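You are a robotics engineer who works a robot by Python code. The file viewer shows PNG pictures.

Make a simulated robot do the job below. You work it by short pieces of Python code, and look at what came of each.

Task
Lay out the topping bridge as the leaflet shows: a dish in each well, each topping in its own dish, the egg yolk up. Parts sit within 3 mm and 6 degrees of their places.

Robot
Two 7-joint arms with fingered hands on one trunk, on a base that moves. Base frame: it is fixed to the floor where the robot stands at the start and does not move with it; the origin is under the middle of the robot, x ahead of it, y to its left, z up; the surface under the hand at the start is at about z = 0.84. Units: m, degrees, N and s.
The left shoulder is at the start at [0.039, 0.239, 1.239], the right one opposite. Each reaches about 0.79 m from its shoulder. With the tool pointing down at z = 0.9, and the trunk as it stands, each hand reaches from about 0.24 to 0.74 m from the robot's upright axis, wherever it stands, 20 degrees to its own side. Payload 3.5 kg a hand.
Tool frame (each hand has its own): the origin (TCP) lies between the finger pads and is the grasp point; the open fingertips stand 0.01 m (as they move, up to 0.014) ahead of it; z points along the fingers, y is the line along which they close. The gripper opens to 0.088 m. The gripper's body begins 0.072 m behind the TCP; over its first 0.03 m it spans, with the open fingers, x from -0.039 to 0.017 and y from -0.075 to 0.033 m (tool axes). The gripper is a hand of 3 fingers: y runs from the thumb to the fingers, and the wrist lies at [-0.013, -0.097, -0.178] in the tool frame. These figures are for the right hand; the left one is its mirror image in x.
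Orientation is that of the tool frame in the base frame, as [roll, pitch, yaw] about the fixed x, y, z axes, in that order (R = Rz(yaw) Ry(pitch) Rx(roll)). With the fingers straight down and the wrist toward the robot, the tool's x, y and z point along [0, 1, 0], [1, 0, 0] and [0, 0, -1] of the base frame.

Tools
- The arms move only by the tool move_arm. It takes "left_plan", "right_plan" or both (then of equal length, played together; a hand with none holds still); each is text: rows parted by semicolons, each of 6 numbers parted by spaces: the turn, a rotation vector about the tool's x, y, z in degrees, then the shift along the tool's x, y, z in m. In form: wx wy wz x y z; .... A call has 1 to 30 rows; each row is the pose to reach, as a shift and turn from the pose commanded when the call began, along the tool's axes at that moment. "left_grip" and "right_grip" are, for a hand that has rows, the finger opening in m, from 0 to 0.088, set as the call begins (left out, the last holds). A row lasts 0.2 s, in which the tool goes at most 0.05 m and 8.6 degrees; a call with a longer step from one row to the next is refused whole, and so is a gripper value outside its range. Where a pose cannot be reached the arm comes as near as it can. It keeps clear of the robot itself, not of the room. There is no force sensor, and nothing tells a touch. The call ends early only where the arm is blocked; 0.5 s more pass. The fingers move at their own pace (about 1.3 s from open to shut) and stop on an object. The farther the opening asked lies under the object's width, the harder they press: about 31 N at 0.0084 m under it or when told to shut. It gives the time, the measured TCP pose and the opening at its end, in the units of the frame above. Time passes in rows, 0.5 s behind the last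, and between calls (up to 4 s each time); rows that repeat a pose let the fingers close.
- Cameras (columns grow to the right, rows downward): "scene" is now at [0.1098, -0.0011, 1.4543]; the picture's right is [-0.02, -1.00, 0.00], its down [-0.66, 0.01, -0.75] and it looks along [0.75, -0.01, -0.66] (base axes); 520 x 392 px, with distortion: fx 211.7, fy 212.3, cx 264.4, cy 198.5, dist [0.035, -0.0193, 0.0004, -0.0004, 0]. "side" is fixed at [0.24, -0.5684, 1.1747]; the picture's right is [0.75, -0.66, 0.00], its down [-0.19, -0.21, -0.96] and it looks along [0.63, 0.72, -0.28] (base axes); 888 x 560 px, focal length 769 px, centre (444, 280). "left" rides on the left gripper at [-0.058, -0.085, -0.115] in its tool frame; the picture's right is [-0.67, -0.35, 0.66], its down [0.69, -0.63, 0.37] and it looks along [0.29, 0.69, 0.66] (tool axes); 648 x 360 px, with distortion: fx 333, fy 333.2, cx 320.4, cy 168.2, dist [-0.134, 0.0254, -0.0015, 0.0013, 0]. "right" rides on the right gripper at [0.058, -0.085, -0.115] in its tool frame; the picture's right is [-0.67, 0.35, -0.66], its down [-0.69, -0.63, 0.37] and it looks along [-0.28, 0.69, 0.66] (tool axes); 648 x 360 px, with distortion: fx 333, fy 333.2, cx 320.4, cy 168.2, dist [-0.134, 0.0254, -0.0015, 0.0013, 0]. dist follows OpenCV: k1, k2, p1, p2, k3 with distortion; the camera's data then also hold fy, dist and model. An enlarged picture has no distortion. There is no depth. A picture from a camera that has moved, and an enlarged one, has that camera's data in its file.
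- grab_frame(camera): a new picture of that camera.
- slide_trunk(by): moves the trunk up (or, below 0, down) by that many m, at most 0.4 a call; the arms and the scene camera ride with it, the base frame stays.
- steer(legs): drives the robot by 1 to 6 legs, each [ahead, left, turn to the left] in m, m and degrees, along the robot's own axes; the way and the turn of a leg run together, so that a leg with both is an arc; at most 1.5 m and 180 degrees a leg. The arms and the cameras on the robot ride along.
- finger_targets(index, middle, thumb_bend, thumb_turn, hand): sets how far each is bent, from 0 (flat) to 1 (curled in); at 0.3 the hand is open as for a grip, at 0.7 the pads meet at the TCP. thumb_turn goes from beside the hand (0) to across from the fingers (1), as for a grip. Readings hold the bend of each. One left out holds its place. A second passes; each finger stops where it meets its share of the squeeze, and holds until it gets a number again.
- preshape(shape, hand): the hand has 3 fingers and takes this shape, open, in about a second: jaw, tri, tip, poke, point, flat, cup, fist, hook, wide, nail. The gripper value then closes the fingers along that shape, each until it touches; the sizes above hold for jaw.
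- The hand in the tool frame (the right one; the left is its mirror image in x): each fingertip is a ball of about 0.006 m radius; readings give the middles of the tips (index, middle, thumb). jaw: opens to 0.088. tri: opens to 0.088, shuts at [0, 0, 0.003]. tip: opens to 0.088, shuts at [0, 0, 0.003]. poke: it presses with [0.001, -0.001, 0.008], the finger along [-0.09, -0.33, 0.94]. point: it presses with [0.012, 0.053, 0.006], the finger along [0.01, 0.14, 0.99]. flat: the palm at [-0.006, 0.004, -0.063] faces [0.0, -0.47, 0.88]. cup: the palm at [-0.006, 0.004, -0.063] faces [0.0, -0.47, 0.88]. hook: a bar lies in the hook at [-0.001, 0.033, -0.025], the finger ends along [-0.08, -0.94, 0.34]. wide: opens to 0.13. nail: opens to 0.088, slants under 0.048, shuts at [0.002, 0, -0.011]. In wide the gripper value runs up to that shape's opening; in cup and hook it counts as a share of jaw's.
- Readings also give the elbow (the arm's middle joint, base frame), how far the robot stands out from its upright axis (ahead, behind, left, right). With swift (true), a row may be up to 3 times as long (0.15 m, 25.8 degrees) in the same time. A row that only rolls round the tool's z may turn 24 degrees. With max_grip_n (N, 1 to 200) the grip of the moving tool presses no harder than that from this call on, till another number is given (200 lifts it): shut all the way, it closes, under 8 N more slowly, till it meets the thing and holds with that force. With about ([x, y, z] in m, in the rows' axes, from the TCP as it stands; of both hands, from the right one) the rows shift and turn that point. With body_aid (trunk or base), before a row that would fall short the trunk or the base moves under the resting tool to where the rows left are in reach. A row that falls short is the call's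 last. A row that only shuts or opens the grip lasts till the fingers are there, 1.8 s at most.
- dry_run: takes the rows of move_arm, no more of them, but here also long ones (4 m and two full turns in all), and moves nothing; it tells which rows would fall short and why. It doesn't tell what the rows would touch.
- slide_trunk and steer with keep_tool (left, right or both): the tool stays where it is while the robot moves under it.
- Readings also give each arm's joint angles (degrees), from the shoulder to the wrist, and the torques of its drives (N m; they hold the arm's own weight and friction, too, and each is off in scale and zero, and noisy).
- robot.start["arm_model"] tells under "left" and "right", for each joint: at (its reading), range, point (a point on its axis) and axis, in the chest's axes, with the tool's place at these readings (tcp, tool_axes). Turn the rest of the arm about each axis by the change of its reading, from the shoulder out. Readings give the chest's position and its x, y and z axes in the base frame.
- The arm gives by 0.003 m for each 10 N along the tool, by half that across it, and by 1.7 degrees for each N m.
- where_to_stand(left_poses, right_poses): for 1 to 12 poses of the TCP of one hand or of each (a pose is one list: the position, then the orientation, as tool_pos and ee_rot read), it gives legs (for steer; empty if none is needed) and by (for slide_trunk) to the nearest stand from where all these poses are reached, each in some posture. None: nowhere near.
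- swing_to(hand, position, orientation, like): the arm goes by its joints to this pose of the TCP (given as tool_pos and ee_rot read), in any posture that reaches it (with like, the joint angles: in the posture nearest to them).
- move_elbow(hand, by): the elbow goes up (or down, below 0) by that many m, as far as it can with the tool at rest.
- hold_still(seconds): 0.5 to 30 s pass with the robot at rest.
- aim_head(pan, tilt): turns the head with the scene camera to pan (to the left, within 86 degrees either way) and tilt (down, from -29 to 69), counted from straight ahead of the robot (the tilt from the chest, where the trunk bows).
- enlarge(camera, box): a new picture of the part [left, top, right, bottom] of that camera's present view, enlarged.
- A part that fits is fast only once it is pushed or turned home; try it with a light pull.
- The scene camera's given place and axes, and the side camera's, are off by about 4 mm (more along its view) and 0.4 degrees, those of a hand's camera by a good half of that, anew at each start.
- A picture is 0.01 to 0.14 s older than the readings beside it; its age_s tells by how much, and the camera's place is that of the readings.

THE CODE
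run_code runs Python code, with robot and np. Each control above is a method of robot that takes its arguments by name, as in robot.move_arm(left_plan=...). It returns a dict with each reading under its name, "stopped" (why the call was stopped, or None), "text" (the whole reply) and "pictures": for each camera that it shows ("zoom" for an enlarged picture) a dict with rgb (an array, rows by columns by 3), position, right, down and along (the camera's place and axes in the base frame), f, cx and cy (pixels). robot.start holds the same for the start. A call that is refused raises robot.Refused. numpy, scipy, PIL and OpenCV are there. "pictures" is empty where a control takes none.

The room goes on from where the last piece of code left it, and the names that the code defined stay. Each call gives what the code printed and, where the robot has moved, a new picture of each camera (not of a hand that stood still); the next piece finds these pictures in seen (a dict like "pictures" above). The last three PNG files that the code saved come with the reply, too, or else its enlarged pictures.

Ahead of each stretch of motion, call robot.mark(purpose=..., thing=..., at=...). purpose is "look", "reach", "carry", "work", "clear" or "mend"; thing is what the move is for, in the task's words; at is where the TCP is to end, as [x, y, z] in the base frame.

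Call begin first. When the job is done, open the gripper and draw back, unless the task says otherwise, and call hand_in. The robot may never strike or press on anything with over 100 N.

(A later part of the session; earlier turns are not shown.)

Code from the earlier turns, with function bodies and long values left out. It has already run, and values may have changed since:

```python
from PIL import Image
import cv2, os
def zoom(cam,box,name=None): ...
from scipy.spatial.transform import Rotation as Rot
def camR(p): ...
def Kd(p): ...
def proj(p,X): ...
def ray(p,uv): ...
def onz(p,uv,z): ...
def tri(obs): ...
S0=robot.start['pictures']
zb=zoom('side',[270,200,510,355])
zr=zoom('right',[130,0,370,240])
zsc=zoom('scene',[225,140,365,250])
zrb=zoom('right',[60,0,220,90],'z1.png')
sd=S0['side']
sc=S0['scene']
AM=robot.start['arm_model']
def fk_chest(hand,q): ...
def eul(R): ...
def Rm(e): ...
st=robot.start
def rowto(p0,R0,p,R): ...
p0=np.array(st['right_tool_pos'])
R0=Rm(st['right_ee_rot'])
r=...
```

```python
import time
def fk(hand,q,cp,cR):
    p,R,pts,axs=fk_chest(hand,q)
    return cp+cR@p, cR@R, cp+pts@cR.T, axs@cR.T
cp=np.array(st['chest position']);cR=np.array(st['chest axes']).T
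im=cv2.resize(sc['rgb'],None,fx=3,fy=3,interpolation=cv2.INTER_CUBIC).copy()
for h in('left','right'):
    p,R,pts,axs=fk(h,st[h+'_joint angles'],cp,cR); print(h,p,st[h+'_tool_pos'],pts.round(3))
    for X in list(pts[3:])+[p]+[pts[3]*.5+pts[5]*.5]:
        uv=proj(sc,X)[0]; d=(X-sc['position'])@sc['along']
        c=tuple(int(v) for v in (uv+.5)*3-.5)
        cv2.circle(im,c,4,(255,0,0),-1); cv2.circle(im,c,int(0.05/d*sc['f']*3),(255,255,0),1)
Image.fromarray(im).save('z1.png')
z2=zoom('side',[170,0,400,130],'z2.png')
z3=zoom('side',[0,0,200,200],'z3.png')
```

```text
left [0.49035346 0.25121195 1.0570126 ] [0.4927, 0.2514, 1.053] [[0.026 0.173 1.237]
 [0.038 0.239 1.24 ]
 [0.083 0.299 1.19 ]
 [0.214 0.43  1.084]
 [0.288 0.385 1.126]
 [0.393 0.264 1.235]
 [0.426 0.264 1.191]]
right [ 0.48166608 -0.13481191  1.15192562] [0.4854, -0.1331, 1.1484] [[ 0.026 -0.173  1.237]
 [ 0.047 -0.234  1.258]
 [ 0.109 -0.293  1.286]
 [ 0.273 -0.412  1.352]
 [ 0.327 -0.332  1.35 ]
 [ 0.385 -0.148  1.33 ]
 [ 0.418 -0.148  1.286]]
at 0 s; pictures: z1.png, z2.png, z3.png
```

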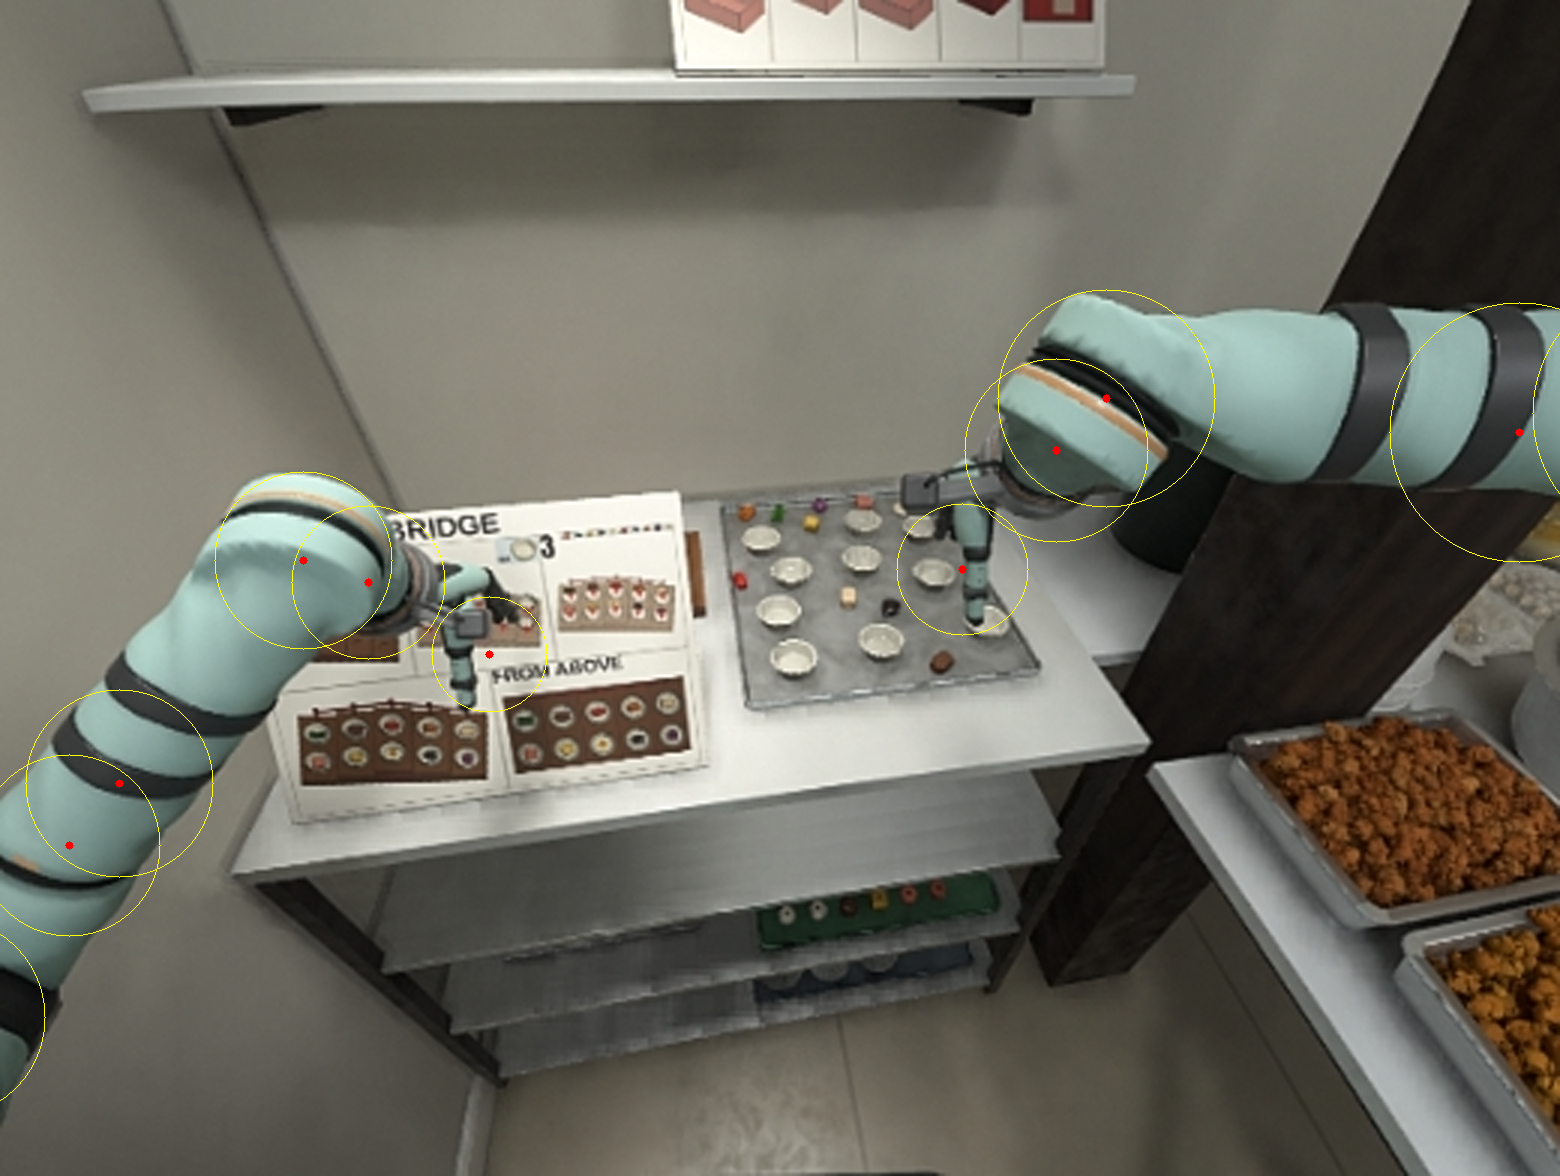

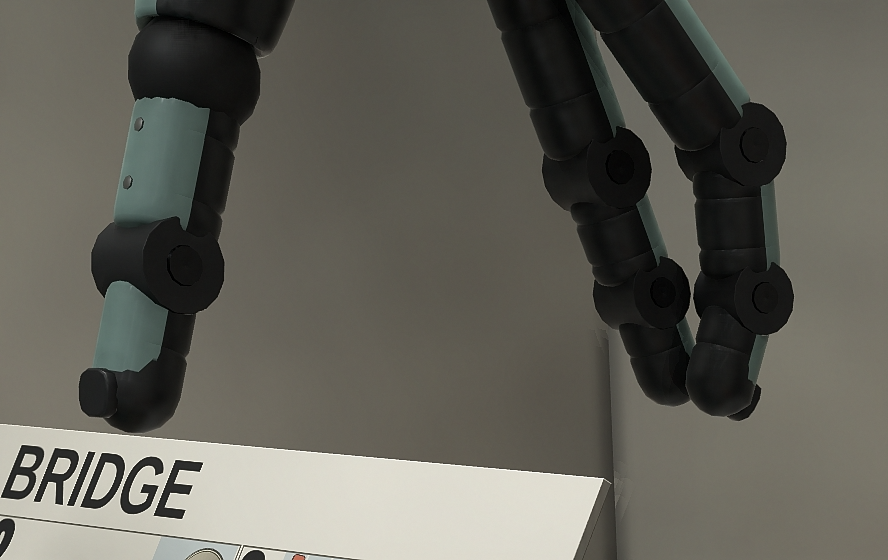

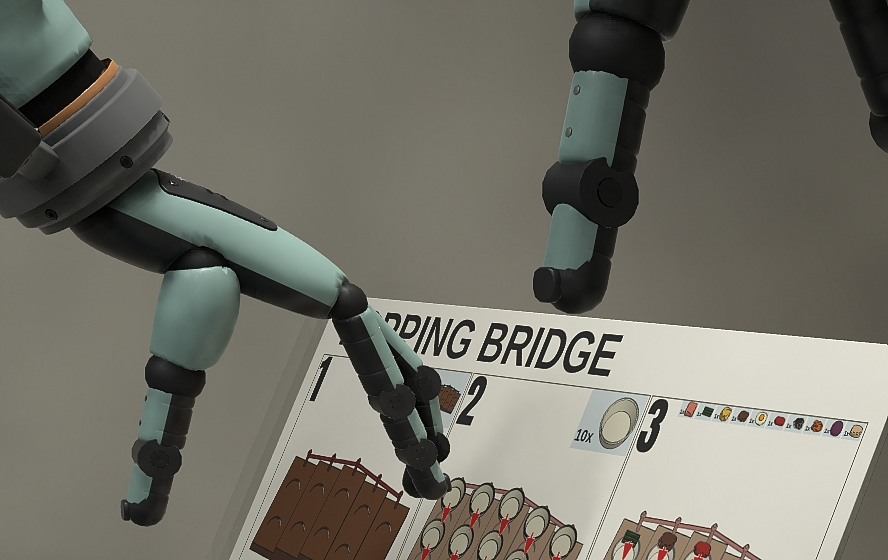

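```python
tt={'orange':((569.5,302),(327,24),(95,110)),'green':((600,313),(352,56),(133,110)),'yellow':((619,329),(370,93),(173,123)),'purple':((656,323),(393,88),(182,102)),
'pink':((717.5,339),(429,123),(235,97)),'egg':((767,362),(452,160),None),'red':((470,333),(247,67),(87,190)),'beige':((545,383),(328,183),(217,211)),'black':((576,408),(354,228),(267,223)),'brown':((541,467),(342,320),(328,288))}
TOP={}
for k,(a,b,c) in tt.items():
    o=[(sd,a),(zr,b)]+([(zsc,c)] if c else [])
    X,e=tri(o); TOP[k]=X; print(k,X.round(4),np.round(e,4))
def zoomat(cam,X,half,p=None):
    # enlarged picture round world point X, half = half size in m
    if p is None: p=robot.grab_frame(camera=cam)['pictures'][cam]
    uv=proj(p,X)[0]; d=(np.array(X)-p['position'])@p['along']; hp=half/d*p['f']
    H,W=p['rgb'].shape[:2]
    box=[max(0,uv[0]-hp),max(0,uv[1]-hp),min(W,uv[0]+hp),min(H,uv[1]+hp)]
    return zoom(cam,[int(round(b)) for b in box])
def crop(p,X,half,n=300):
    uv=proj(p,X)[0]; d=(np.array(X)-p['position'])@p['along']; hp=half/d*p['f']
    s=n/(2*hp); M=np.array([[s,0,n/2-s*uv[0]],[0,s,n/2-s*uv[1]]])
    return cv2.warpAffine(p['rgb'],M,(n,n),flags=cv2.INTER_CUBIC)
TH=np.radians(8.0); U=np.array([np.cos(TH),np.sin(TH),0]); V=np.array([-np.sin(TH),np.cos(TH),0]); Z=np.array([0,0,1.])
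def topview(p,X,half,n=300):
    # plane z=X[2], picture up = table ahead (U), left = V
    g=(np.arange(n)-(n-1)/2)/n*2*half
    P=np.array(X)[None,None,:]-g[:,None,None]*U-g[None,:,None]*V
    uv=proj(p,P.reshape(-1,3)).reshape(n,n,2).astype(np.float32)
    return cv2.remap(p['rgb'],uv[...,0],uv[...,1],cv2.INTER_CUBIC)
rows=[]
Z0={}
for k,X in TOP.items():
    zz=[zoomat(c,X,0.04,S0[c]) for c in('side','right','scene')]; Z0[k]=zz
    rows.append(np.vstack([crop(zz[0],X,0.03),topview(zz[1],X,0.03),topview(zz[2],X,0.03)]))
Image.fromarray(np.hstack(rows[:5])).save('z1.png');Image.fromarray(np.hstack(rows[5:])).save('z2.png')
```

```text
orange [1.006  0.0612 0.8523] [0.0042 0.0026 0.0022]
green [1.0032 0.0079 0.8516] [0.0038 0.0039 0.0012]
yellow [ 0.9701 -0.0468  0.8533] [0.0032 0.0022 0.0012]
purple [ 1.0239 -0.0624  0.8523] [0.0035 0.0022 0.0018]
pink [ 1.0369 -0.1388  0.8507] [0.0025 0.002  0.0007]
egg [ 1.0243 -0.2063  0.8461] [0.0026 0.0026]
red [0.8284 0.0639 0.8522] [0.0025 0.0027 0.0018]
beige [ 0.7878 -0.0918  0.8522] [0.0022 0.0017 0.0006]
black [ 0.7667 -0.1491  0.8515] [0.0028 0.002  0.0009]
brown [ 0.6618 -0.2002  0.8517] [0.0023 0.0022 0.001 ]
at 0 s; pictures: z1.png, z2.png
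```

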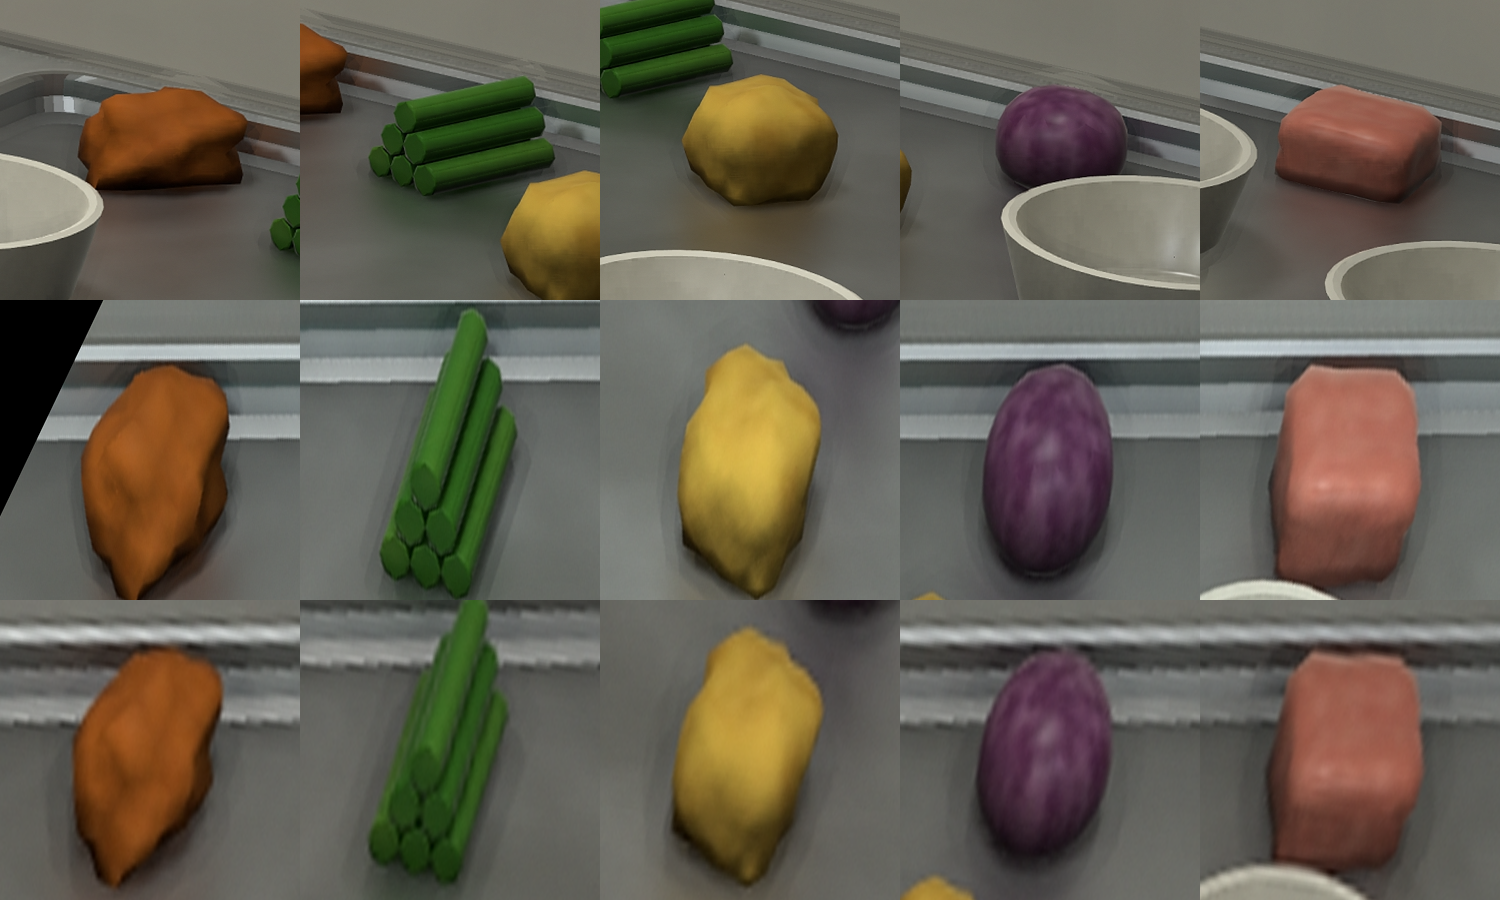

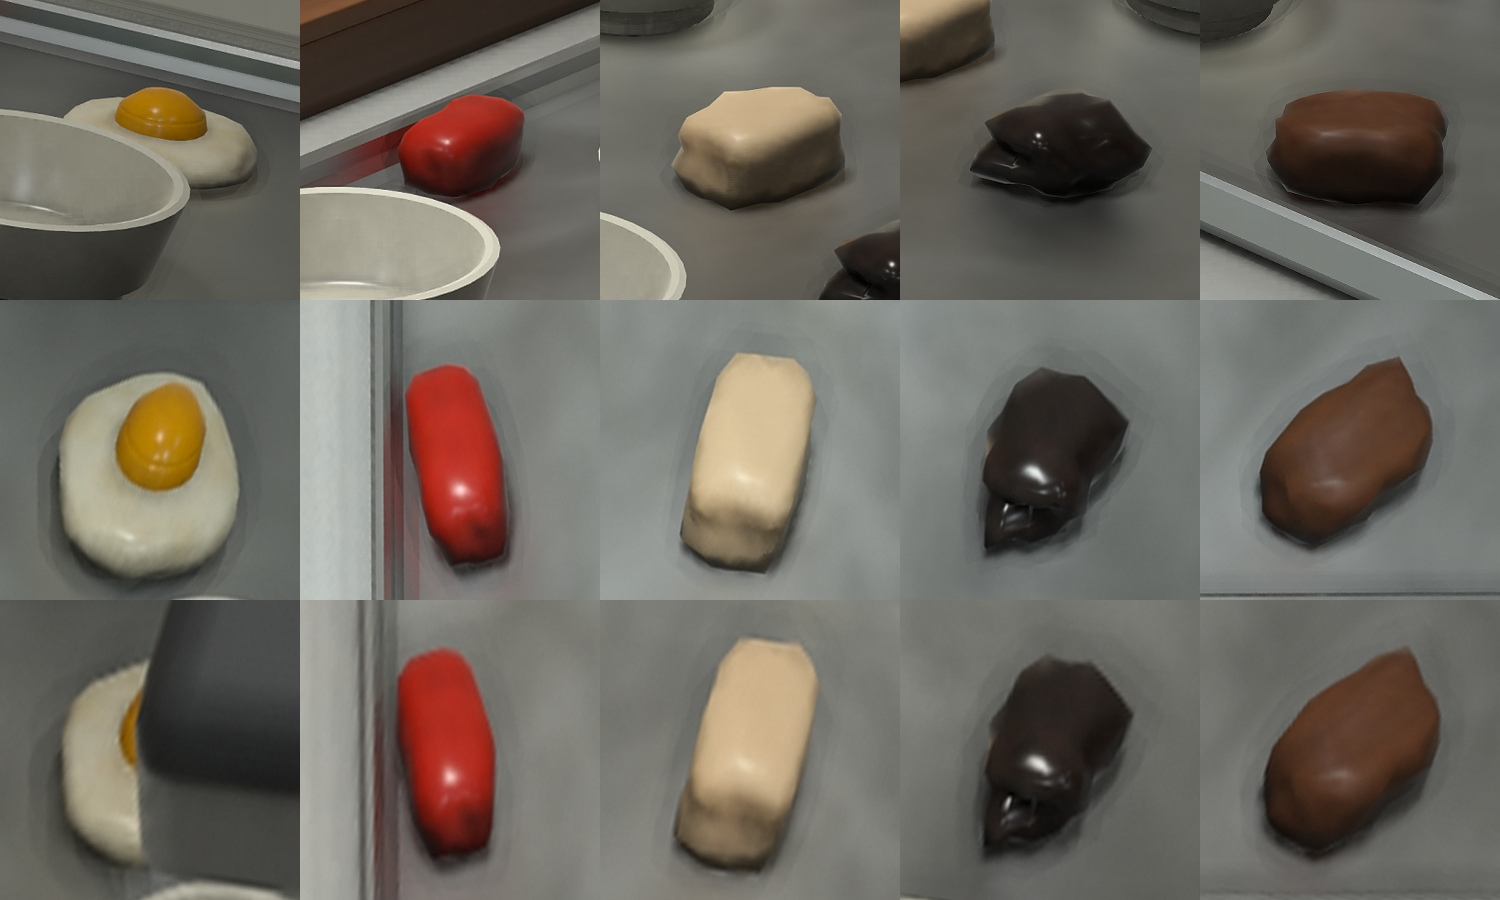

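```python
def T(X): X=np.array(X); return np.stack([X@U,X@V,X[...,2]],-1)
def Wd(u,v,z): return u*U+v*V+z*Z
# wall corner
def vplane(p,uvs):
    r=ray(p,uvs)[:,:2]; r/=np.linalg.norm(r,axis=1)[:,None]; return p['position'][:2],r
a,ra=vplane(sd,[(326,60),(329,150),(333,230)]); b,rb=vplane(sc,[(190/3,75/3),(270/3,245/3),(398/3,505/3)])
print(ra,rb)
t=np.linalg.solve(np.c_[ra.mean(0),-rb.mean(0)],b-a); C=a+ra.mean(0)*t[0]; print('corner',C,T(np.r_[C,0]))
def onu(p,uv,u):
    v=ray(p,uv); t=(u-p['position']@U)/(v@U); return p['position']+v*t[:,None]
print('shelf back-left',T(onu(sc,[(200/3,76/3)],1.1)),'bracket',T(onu(sc,[(232/3,125/3),(1030/3,114/3)],1.1)))
print('shelf front',T(onz(sc,[(86/3,93/3),(1134/3,77/3)],1.5)),T(onz(sc,[(86/3,93/3),(1134/3,77/3)],1.48)))
print('tray',T(onz(sd,[(313,393),(558,293),(842,360),(668,547)],0.852)))
z1=zoom('side',[280,150,460,290],'z1.png'); z2=zoom('side',[740,300,888,420],'z2.png'); z3=zoom('side',[200,100,380,420],'z3.png')
```

```text
[[0.53867442 0.84251402]
 [0.53787366 0.84302546]
 [0.53857855 0.84257531]] [[0.81671689 0.57703858]
 [0.81708722 0.57651408]
 [0.81786798 0.57540591]]
corner [1.00636649 0.6311731 ] [1.08441492 0.48497142 0.        ]
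shelf back-left [[1.1        0.48435658 1.41561565]] bracket [[ 1.1         0.47384702  1.37031576]
 [ 1.1        -0.48801476  1.36876825]]
shelf front [[-0.84114856 -0.61554319  1.5       ]
 [-0.82050123  0.5507322   1.5       ]] [[-0.42551316 -0.35332319  1.48      ]
 [-0.41390185  0.30254721  1.48      ]]
tray [[ 0.60091048 -0.03957399  0.852     ]
 [ 1.04101537 -0.04073526  0.852     ]
 [ 1.03701143 -0.4107467   0.852     ]
 [ 0.59930487 -0.41519716  0.852     ]]
at 0 s; pictures: z1.png, z2.png, z3.png
```

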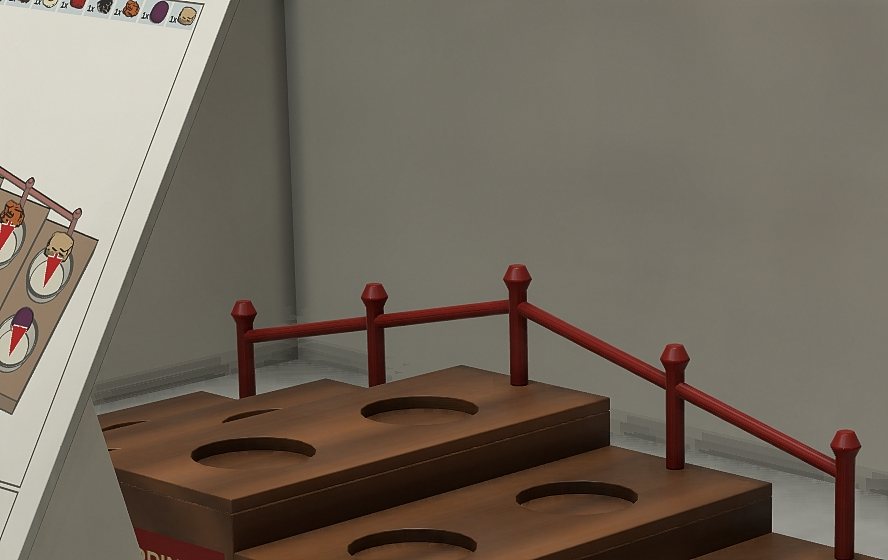

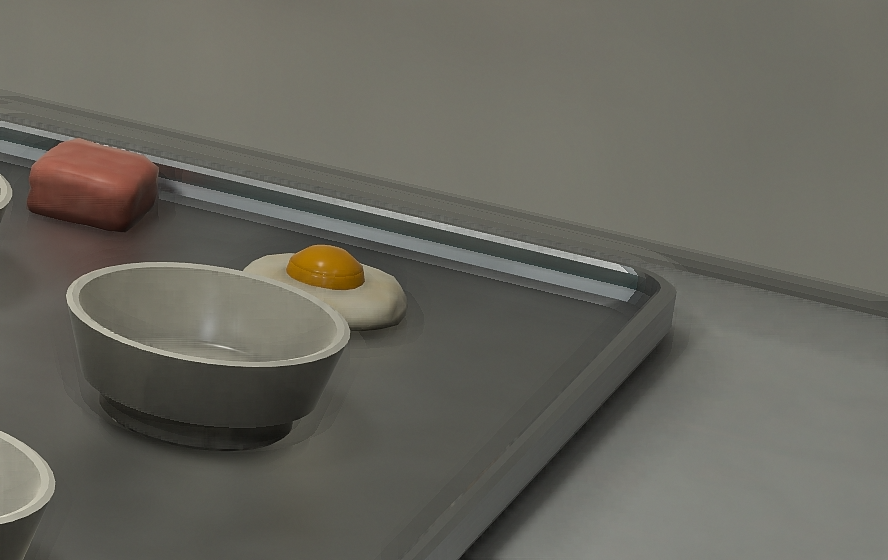

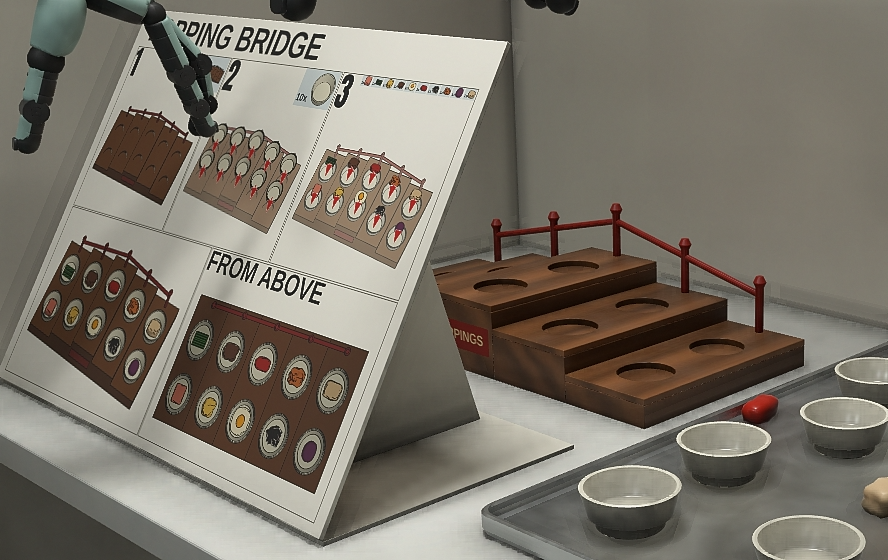

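```python
def rodr(a,th):
    K=np.array([[0,-a[2],a[1]],[a[2],0,-a[0]],[-a[1],a[0],0]])
    return np.eye(3)+np.sin(th)[:,None,None]*K+(1-np.cos(th))[:,None,None]*(K@K)
def fkb(hand,Q):
    m=AM[hand];n=len(Q);R=np.tile(np.eye(3),(n,1,1));t=np.zeros((n,3));P=[];A=[]
    for i in range(7):
        a=np.array(m['axis'][i]);a=a/np.linalg.norm(a);p=np.array(m['point'][i])
        P.append(R@p+t);A.append(R@a)
        Ri=rodr(a,np.radians(Q[:,i]-m['at'][i]))
        t=np.einsum('nij,nj->ni',R,p-Ri@p)+t;R=R@Ri
    return R@np.array(m['tcp'])+t,R@np.array(m['tool_axes']).T,np.stack(P,1),np.stack(A,1)
LIM=np.array(AM['right']['range'])
def ikb(hand,p,R,Q,iters=40,marg=3):
    Q=Q.copy().astype(float)
    for it in range(iters):
        pp,RR,P,A=fkb(hand,Q)
        e=np.c_[p-pp,0.25*Rot.from_matrix(R@RR.transpose(0,2,1)).as_rotvec()]
        J=np.concatenate([np.cross(A,pp[:,None,:]-P),0.25*A],2).transpose(0,2,1)
        lam=1e-4+0.05*np.sum(e*e,1)
        dq=np.einsum('nij,ni->nj',J,np.linalg.solve(J@J.transpose(0,2,1)+lam[:,None,None]*np.eye(6),e[...,None])[...,0])
        dq=np.degrees(dq); dq/=np.maximum(1,np.abs(dq).max(1)/25)[:,None]
        Q=np.clip(Q+dq,LIM[:,0]+marg,LIM[:,1]-marg)
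    pp,RR,P,A=fkb(hand,Q)
    err=np.linalg.norm(np.c_[p-pp,0.25*Rot.from_matrix(R@RR.transpose(0,2,1)).as_rotvec()],axis=1)
    return Q,err
def segd(P,a,b):
    a=np.array(a);b=np.array(b);t=np.clip(((P-a)@(b-a))/((b-a)@(b-a)),0,1);return np.linalg.norm(P-a-t[...,None]*(b-a),axis=-1)
def sdist(Xw):
    X=T(Xw);u,v,z=X[...,0],X[...,1],X[...,2]
    P=np.stack([u,z],-1);a,b,c=(0.524,0.84),(0.683,1.112),(0.683,0.84)
    d2=np.minimum(np.minimum(segd(P,a,b),segd(P,b,c)),segd(P,c,a))
    ins=(u<0.683)&(z>0.84)&((z-0.84)<(u-0.524)*0.272/0.159)
    d2=np.where(ins,-d2,d2); dv=np.maximum(0.006-v,v-0.44)
    leaf=np.where((d2<0)&(dv<0),np.maximum(d2,dv),np.hypot(np.maximum(d2,0),np.maximum(dv,0)))
    def box(lo,hi):
        q=np.maximum(np.array(lo)-X,X-np.array(hi)); return np.linalg.norm(np.maximum(q,0),axis=-1)+np.minimum(q.max(-1),0)
    return dict(leaf=leaf,back=1.08-u,left=0.483-v,shelf=box((0.85,-0.6,1.385),(1.1,0.5,1.8)),table=box((0.478,-0.49,0),(1.1,0.49,0.865)),
      rtable=box((-1,-1.5,0),(0.46,-0.47,0.9)),pillar=box((0.46,-0.85,0),(0.72,-0.59,3)))
def spheres(hand,p,R,P):
    sx=1 if hand=='right' else -1
    S=P[:,1];E=P[:,3];W=P[:,5];L=[];r=[]
    for f,rr in((0,.08),(.25,.068),(.5,.06),(.75,.058),(1,.058)): L.append(S+(E-S)*f);r.append(rr)
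    F=P[:,4]
    for f in np.linspace(0,1,6): L.append(F+(W-F)*f);r.append(.05)
    r[-1]=.058
    for q,rr in(((-.013,-.064,-.134),.045),((-.013,-.045,-.108),.04),((.058,-.09,-.12),.026),((-.005,-.01,-.085),.032),((0,.03,-.06),.022),((0,-.04,-.06),.02)):
        L.append(p+R@np.array([q[0]*sx,q[1],q[2]]));r.append(rr)
    return np.stack(L,1),np.array(r)
def clear(hand,Q,cp,cR,detail=False):
    p,R,P,A=fkb(hand,Q);p=cp+p@cR.T;R=cR@R;P=cp+P@cR.T
    X,r=spheres(hand,p,R,P);D=sdist(X)
    if detail: return {k:(v-r).min(1) for k,v in D.items()}
    return np.min([(v-r).min(1) for v in D.values()],0)
def Rtool(phi,pitch=0,lean=0):
    # phi: azimuth of tool y in table axes; pitch>0: fingers point forward (along y); lean about y
    a=np.radians(phi+8);y=np.array([np.cos(a),np.sin(a),0]);z=np.array([0,0,-1.]);x=np.cross(y,z)
    return np.c_[x,y,z]@Rot.from_euler('x',-pitch,degrees=True).as_matrix()@Rot.from_euler('y',lean,degrees=True).as_matrix()
def chest(u,v,hd,dz=0,pitch=3.3,fw=-0.009):
    Rz=Rot.from_euler('z',hd+8,degrees=True).as_matrix()
    return Wd(u,v,0)+Rz@np.array([fw,0,1.2376+dz]),Rz@Rot.from_euler('y',pitch,degrees=True).as_matrix()
rng=np.random.default_rng(0)
SEED=rng.uniform(LIM[:,0]*0.8,LIM[:,1]*0.8,(48,7))
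def solve(hand,targets,cp,cR,seeds=SEED):
    n=len(seeds)
    p=np.repeat(np.array([cR.T@(t[0]-cp) for t in targets]),n,0);R=np.repeat(np.array([cR.T@t[1] for t in targets]),n,0)
    Q,e=ikb(hand,p,R,np.tile(seeds,(len(targets),1)))
    c=np.where(e<0.002,clear(hand,Q,cp,cR),-1-e)
    return Q.reshape(len(targets),n,7),c.reshape(len(targets),n)
print(Rtool(-8).round(2),Rtool(-8,20).round(2))
tg={'wF0':(Wd(.815,.36,.885),Rtool(45)),'wB0':(Wd(.893,.36,.885),Rtool(45)),'wF0_90':(Wd(.815,.36,.885),Rtool(90)),'tB0':(Wd(.893,.36,.88),Rtool(0)),'tB1':(Wd(.893,.28,.9),Rtool(0)),'tB4':(Wd(.893,.04,.88),Rtool(0)),
'org':(Wd(1.005,-.079,.852),Rtool(75)),'pink':(Wd(1.007,-.282,.852),Rtool(80)),'egg':(Wd(.986,-.347,.85),Rtool(10)),'brn':(Wd(.627,-.29,.852),Rtool(55)),'J':(Wd(.679,-.367,.86),Rtool(45)),'A':(Wd(.65,-.104,.86),Rtool(45))}
print(list(tg))
t0=time.time()
for hd in(30,60,90):
  for v in(-.15,-.05,.05,.15):
    for dz in(0,.07,.14):
        Q,c=solve('right',list(tg.values()),*chest(.22,v,hd,dz))
        print(hd,v,dz,' '.join(f'{x:6.3f}' for x in c.max(1)))
print(time.time()-t0)
```

```text
[[ 0.  1.  0.]
 [ 1.  0.  0.]
 [ 0.  0. -1.]] [[ 0.    0.94  0.34]
 [ 1.    0.    0.  ]
 [ 0.    0.34 -0.94]]
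['wF0', 'wB0', 'wF0_90', 'tB0', 'tB1', 'tB4', 'org', 'pink', 'egg', 'brn', 'J', 'A']
30 -0.15 0 -1.139 -1.177 -1.154 -1.198 -1.137  0.034 -1.068 -1.061  0.023  0.025  0.034  0.033
30 -0.15 0.07 -1.160 -1.199 -1.176 -1.218 -1.157 -1.019 -1.091 -1.083  0.023  0.025  0.033  0.033
30 -0.15 0.14 -1.188 -1.225 -1.202 -1.244 -1.182 -1.049 -1.120 -1.109 -1.036  0.026  0.033  0.033
30 -0.05 0 -1.070 -1.109 -1.089 -1.129 -1.073  0.047 -1.056 -1.073  0.023  0.026  0.033  0.033
30 -0.05 0.07 -1.094 -1.132 -1.110 -1.150 -1.094  0.040 -1.077 -1.093 -1.014  0.025  0.033  0.033
30 -0.05 0.14 -1.119 -1.161 -1.140 -1.177 -1.120  0.006 -1.105 -1.119 -1.049  0.025  0.033  0.033
30 0.05 0 -0.037 -1.050 -1.032 -1.067 -1.010  0.046 -1.052 -1.095 -1.019  0.025  0.033  0.033
30 0.05 0.07 -1.023 -1.069 -1.054 -1.089 -1.036  0.042 -1.075 -1.114 -1.044  0.025  0.033  0.033
30 0.05 0.14 -1.057 -1.100 -1.082 -1.117 -1.062  0.035 -1.102 -1.138 -1.075  0.025  0.033  0.033
30 0.15 0  0.001  0.013  0.026 -1.004  0.030  0.039 -1.065 -1.126 -1.061  0.025  0.034  0.033
30 0.15 0.07 -0.000 -1.017 -1.004 -1.030  0.026  0.041 -1.085 -1.144 -1.084  0.025  0.033  0.033
30 0.15 0.14 -0.019 -1.048 -1.034 -1.058 -1.009  0.039 -1.111 -1.167 -1.112  0.025  0.033  0.033
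60 -0.15 0 -1.035 -1.071 -1.051 -1.095 -1.035  0.053  0.025 -1.021  0.023  0.026  0.033  0.033
60 -0.15 0.07 -1.060 -1.096 -1.073 -1.115 -1.055  0.053 -1.024 -1.045  0.023  0.025  0.033  0.033
60 -0.15 0.14 -1.083 -1.121 -1.101 -1.142 -1.084  0.053 -1.053 -1.070  0.023  0.025  0.033  0.033
60 -0.05 0  0.001 -0.006  0.035 -1.026  0.040  0.053  0.025 -1.047  0.023  0.025  0.033  0.033
60 -0.05 0.07  0.001 -1.025 -1.010 -1.049  0.030  0.053 -1.023 -1.065  0.023  0.025  0.033  0.033
60 -0.05 0.14 -1.017 -1.063 -1.040 -1.080 -1.021  0.053 -1.054 -1.090 -1.023  0.025  0.033  0.033
60 0.05 0  0.001  0.058  0.048  0.039  0.055  0.053 -1.009 -1.077 -1.006  0.025  0.033  0.033
60 0.05 0.07  0.001  0.058  0.048  0.027  0.055  0.053 -1.035 -1.097 -1.032  0.025  0.033  0.034
60 0.05 0.14  0.001  0.026  0.048 -1.019  0.050  0.053 -1.061 -1.121 -1.068  0.025  0.033  0.033
60 0.15 0  0.001  0.059  0.048  0.039  0.055  0.048 -1.037 -1.117 -1.059  0.025  0.033  0.033
60 0.15 0.07  0.001  0.058  0.048  0.039  0.055  0.053 -1.057 -1.136 -1.080  0.025  0.033  0.033
60 0.15 0.14  0.001  0.058  0.048  0.039  0.055  0.053 -1.085 -1.160 -1.111  0.025 -1.032  0.033
90 -0.15 0  0.001  0.046  0.048 -1.005  0.051  0.053  0.025 -1.040  0.024  0.026  0.033  0.033
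90 -0.15 0.07  0.001 -1.005  0.044 -1.030  0.046  0.053 -1.010 -1.057  0.023  0.025  0.033  0.034
90 -0.15 0.14 -0.003 -1.036 -1.022 -1.058  0.022  0.053 -1.045 -1.086 -1.017  0.025  0.033  0.034
90 -0.05 0  0.001  0.058  0.048  0.039  0.055  0.053  0.025 -1.071  0.024  0.025  0.033  0.033
90 -0.05 0.07  0.001  0.058  0.048  0.039  0.055  0.048 -1.027 -1.093 -1.031  0.025  0.033  0.034
90 -0.05 0.14  0.001  0.058  0.048  0.020  0.055  0.053 -1.056 -1.117 -1.060  0.025  0.033  0.033
90 0.05 0  0.001  0.058  0.048  0.039  0.055  0.053 -1.029 -1.115 -1.058  0.025  0.033  0.033
90 0.05 0.07  0.001  0.058  0.048  0.039  0.055  0.053 -1.050 -1.134 -1.082  0.025 -1.008  0.033
90 0.05 0.14  0.001  0.058  0.048  0.039  0.055  0.053 -1.078 -1.158 -1.111  0.025 -1.038  0.033
90 0.15 0  0.001  0.058  0.048  0.039  0.055  0.053 -1.063 -1.164 -1.114 -1.002 -1.060  0.033
90 0.15 0.07  0.001  0.058  0.048  0.039  0.048  0.053 -1.084 -1.182 -1.137 -1.027 -1.078  0.033
90 0.15 0.14  0.001  0.058  0.048  0.039  0.055  0.053 -1.110 -1.205 -1.166 -1.057 -1.105  0.033
17.598408937454224
at 0 s; pictures: none, as the robot has not moved
```

```python
def pose6(p,R): return [float(x) for x in np.r_[p,eul(R)].round(4)]
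def standof(legs):
    x,y,h=-0.0019,0.0016,np.radians(0.2)
    for a,l,t in legs:
        x+=a*np.cos(h)-l*np.sin(h);y+=a*np.sin(h)+l*np.cos(h);h+=np.radians(t)
    return T(np.array([x,y,0]))[:2].round(3),round(np.degrees(h)-8,1)
for u in(0.96,1.0,1.02,1.04,1.06):
  for v in(-0.28,-0.1,0.1):
    r=robot.where_to_stand(right_poses=[pose6(Wd(u,v,.852),Rtool(90))])
    print(u,v,r.get('legs'),r.get('by'),standof(r['legs']) if r.get('legs') else None)
r=robot.where_to_stand(right_poses=[pose6(*t) for t in tg.values()]);print(r['text'])
r=robot.where_to_stand(right_poses=[pose6(*t) for k,t in tg.items() if k!='pink']);print(r['text'])
```

```text
0.96 -0.28 None None None
0.96 -0.1 [[0.225, -0.15, 0.0], [0.0, 0.0, 90.0]] -0.2 (array([ 0.201, -0.177]), np.float64(82.2))
0.96 0.1 [[0.225, 0.0, 0.0], [0.0, 0.0, 90.0]] -0.2 (array([ 0.221, -0.029]), np.float64(82.2))
1.0 -0.28 None None None
1.0 -0.1 None None None
1.0 0.1 [[0.225, 0.0, 0.0], [0.0, 0.0, 90.0]] -0.2 (array([ 0.221, -0.029]), np.float64(82.2))
1.02 -0.28 None None None
1.02 -0.1 None None None
1.02 0.1 None None None
1.04 -0.28 None None None
1.04 -0.1 None None None
1.04 0.1 None None None
1.06 -0.28 None None None
1.06 -0.1 None None None
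1.06 0.1 None None None
legs: None
by: None
legs: None
by: None
at 0 s; pictures: scene, side
```

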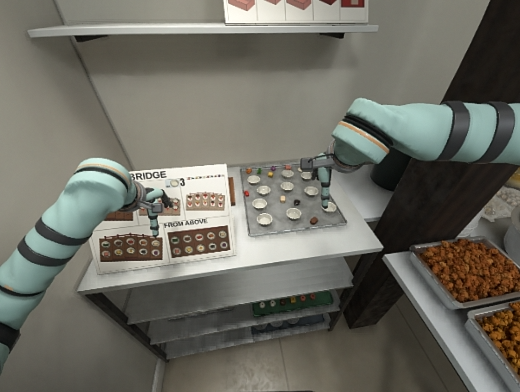

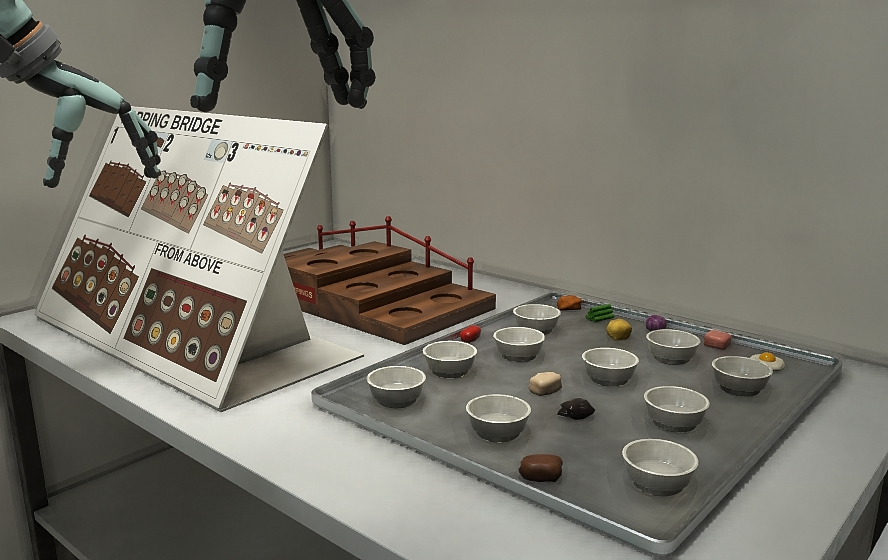

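```python
robot.mark(purpose='look',thing='base and the floor beside the table',at=st['right_tool_pos'])
r=robot.aim_head(pan=0,tilt=69)
print(r['text'])
p=r['pictures'].get('scene') or robot.grab_frame(camera='scene')['pictures']['scene']
SD=p
Image.fromarray(cv2.resize(p['rgb'],None,fx=3,fy=3,interpolation=cv2.INTER_CUBIC)).save('z1.png')
print({a:b for a,b in p.items() if a!='rgb'})
```

```text
time_s: 1.4
left_tool_pos: [0.4929, 0.2518, 1.0533]
left_ee_rot: [-179.9, -0.1, 90.0]
left_width: 0.0876
left_shape: jaw
left_bend: [0.3, 0.3, 0.3, 0.97]
left_fingertips: [[-0.0047, 0.0493, 0.0013], [0.0093, 0.0492, 0.0033], [0.0004, -0.0499, 0.0013]]
left_joint angles: [37.2, 46.1, -14.9, 117.0, 79.9, -119.7, 79.7]
left_joint torques: [9.85, 5.3, 3.53, 1.72, -0.37, -0.04, 0.25]
left_elbow: [0.2137, 0.4289, 1.085]
right_tool_pos: [0.4857, -0.1327, 1.148]
right_ee_rot: [-179.8, 0.0, 90.0]
right_width: 0.0878
right_shape: jaw
right_bend: [0.3, 0.3, 0.3, 0.97]
right_fingertips: [[0.0051, 0.0489, 0.002], [-0.0087, 0.0497, 0.0029], [0.0003, -0.05, 0.0014]]
right_joint angles: [101.3, 64.1, -81.6, 117.0, -135.8, 88.9, -126.4]
right_joint torques: [14.11, 3.91, 6.08, -1.11, -0.26, -0.33, -0.05]
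right_elbow: [0.2722, -0.409, 1.3488]
trunk travel left (down, up): [-0.313, 0.142]
robot x, y, heading: [-0.0019, 0.0016, 0.2]
stands out: [0.558, 0.23, 0.507, 0.477]
chest position: [-0.0106, 0.0001, 1.2376]
chest axes: [[0.9983, 0.0, -0.0577], [0.0, 1.0, -0.0003], [0.0577, 0.0003, 0.9983]]
head pan, tilt: [0.0, 68.7]
{'position': array([7.6800e-02, 4.0000e-04, 1.4167e+00]), 'right': array([ 8.e-04, -1.e+00,  2.e-04]), 'down': array([-9.513e-01, -9.000e-04, -3.082e-01]), 'along': array([ 0.3082,  0.    , -0.9513]), 'f': 211.7, 'cx': 264.4, 'cy': 198.5, 'fy': 212.3, 'dist': array([ 0.035 , -0.0193,  0.0004, -0.0004,  0.    ]), 'model': 'radial', 'age_s': 0.03}
at 1 s; pictures: scene, side, z1.png
```

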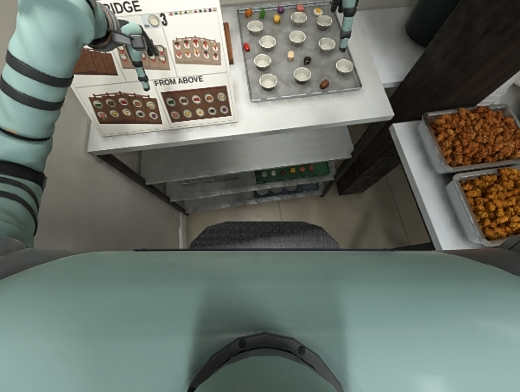

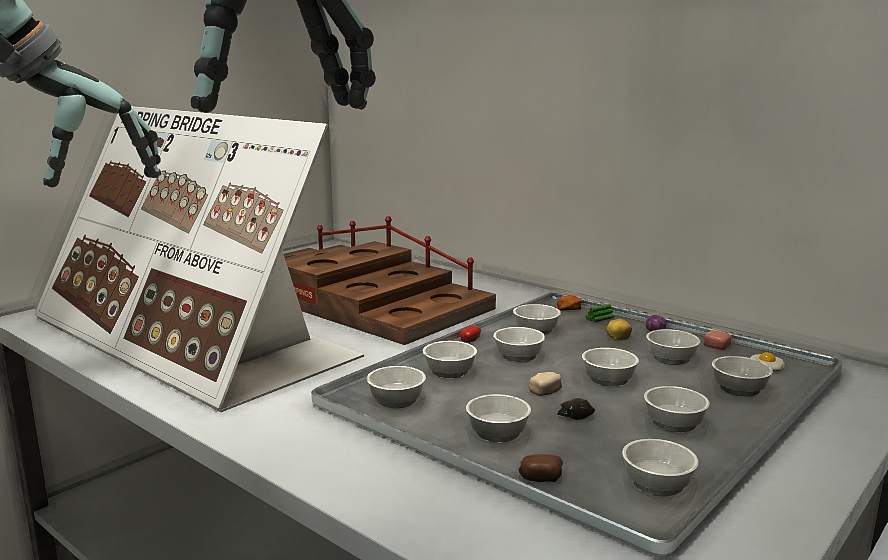

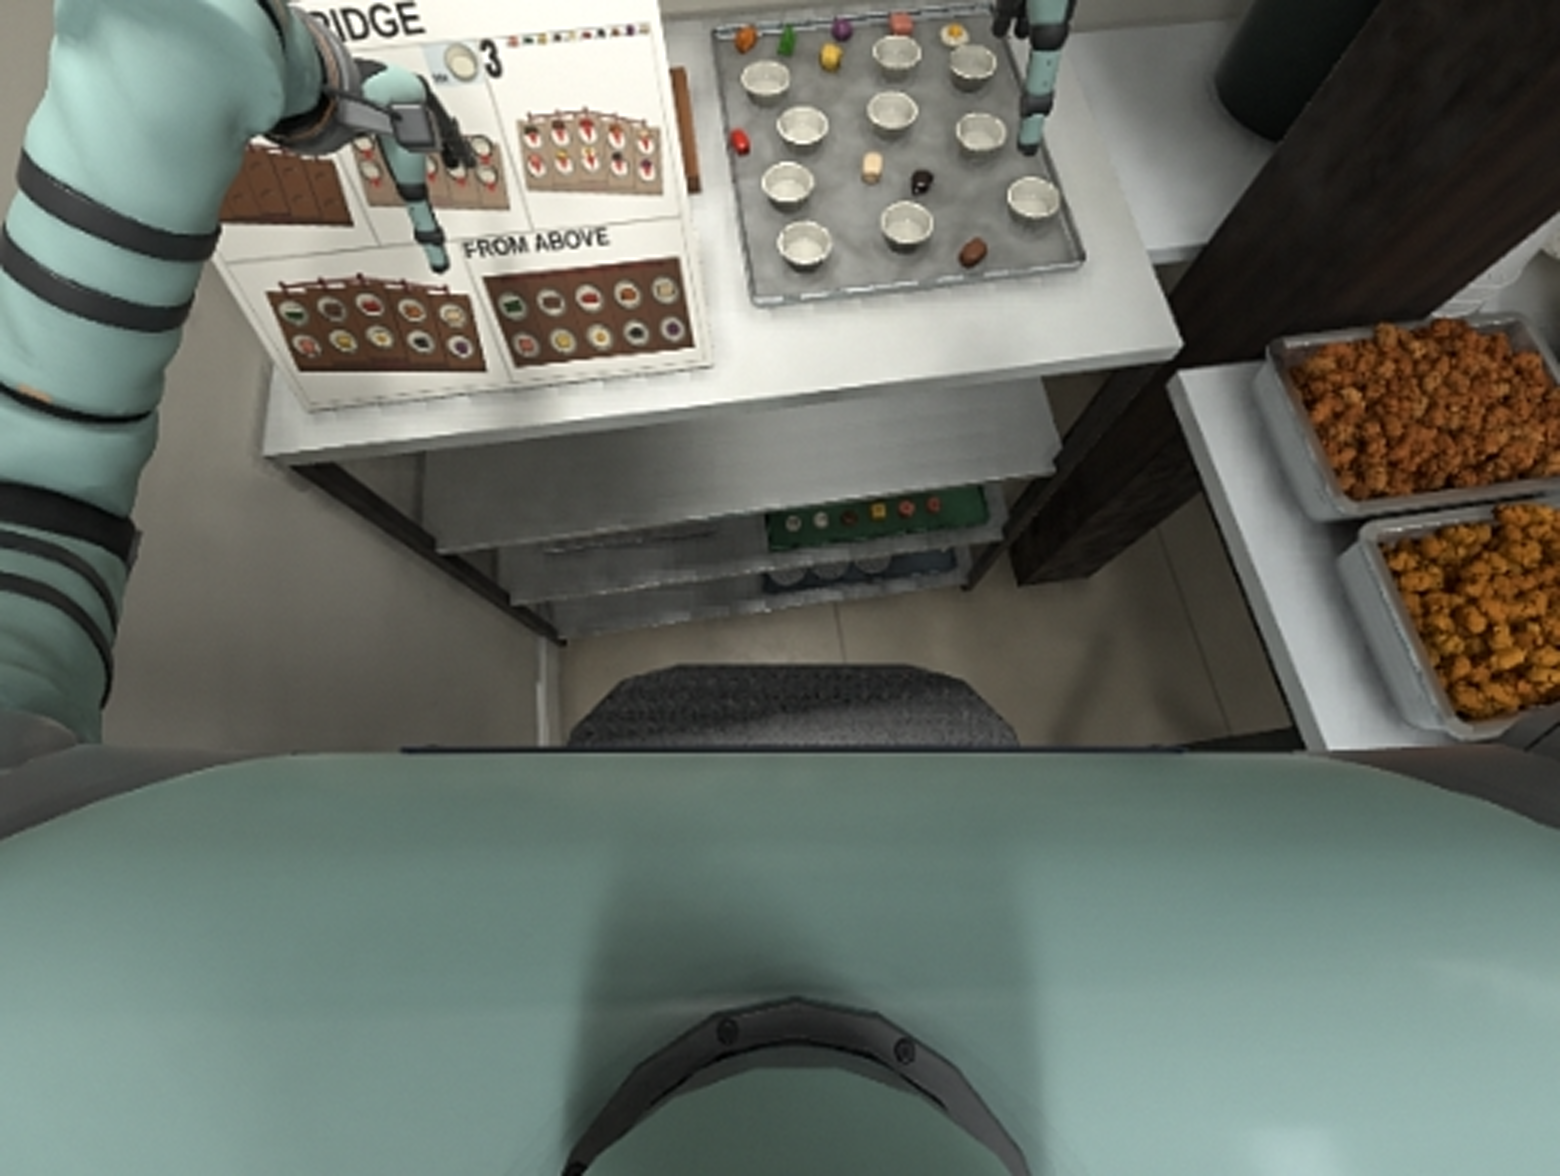

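```python
res=[]
t0=time.time()
for hand in('right','left'):
 for phi,us in((90,(0.94,0.98,1.01)),(0,(1.0,1.05,1.08,1.1)),(45,(1.0,1.04,1.07))):
  for u in us:
   for v in(-0.2,0.0,0.17,0.25,0.33):
    r=robot.where_to_stand(**{hand+'_poses':[pose6(Wd(u,v,.9),Rtool(phi if hand=='right' else -phi))]})
    if r.get('legs'):
        s=standof(r['legs']);res.append((s[1],s[0][0],s[0][1],r['by'],hand,phi,u,v))
  if time.time()-t0>200: break
for x in sorted(set((float(a[0]),float(a[1]),float(a[2]),a[3]) for a in res)): print(x)
print(time.time()-t0)
```

```text
(-97.8, 0.221, -0.029, -0.1)
(-97.8, 0.231, 0.046, -0.1)
(-67.8, 0.157, 0.056, -0.2)
(-67.8, 0.167, 0.13, -0.2)
(-67.8, 0.167, 0.13, -0.1)
(-37.8, 0.157, 0.056, -0.2)
(-22.8, 0.167, 0.13, -0.3)
(7.2, 0.211, -0.103, -0.3)
(52.2, 0.157, 0.056, -0.2)
(52.2, 0.167, 0.13, -0.2)
(82.2, 0.191, -0.252, -0.1)
(82.2, 0.201, -0.177, -0.1)
(82.2, 0.221, -0.029, -0.1)
(82.2, 0.231, 0.046, -0.2)
(82.2, 0.231, 0.046, -0.1)
38.72670245170593
at 1 s; pictures: scene, side
```

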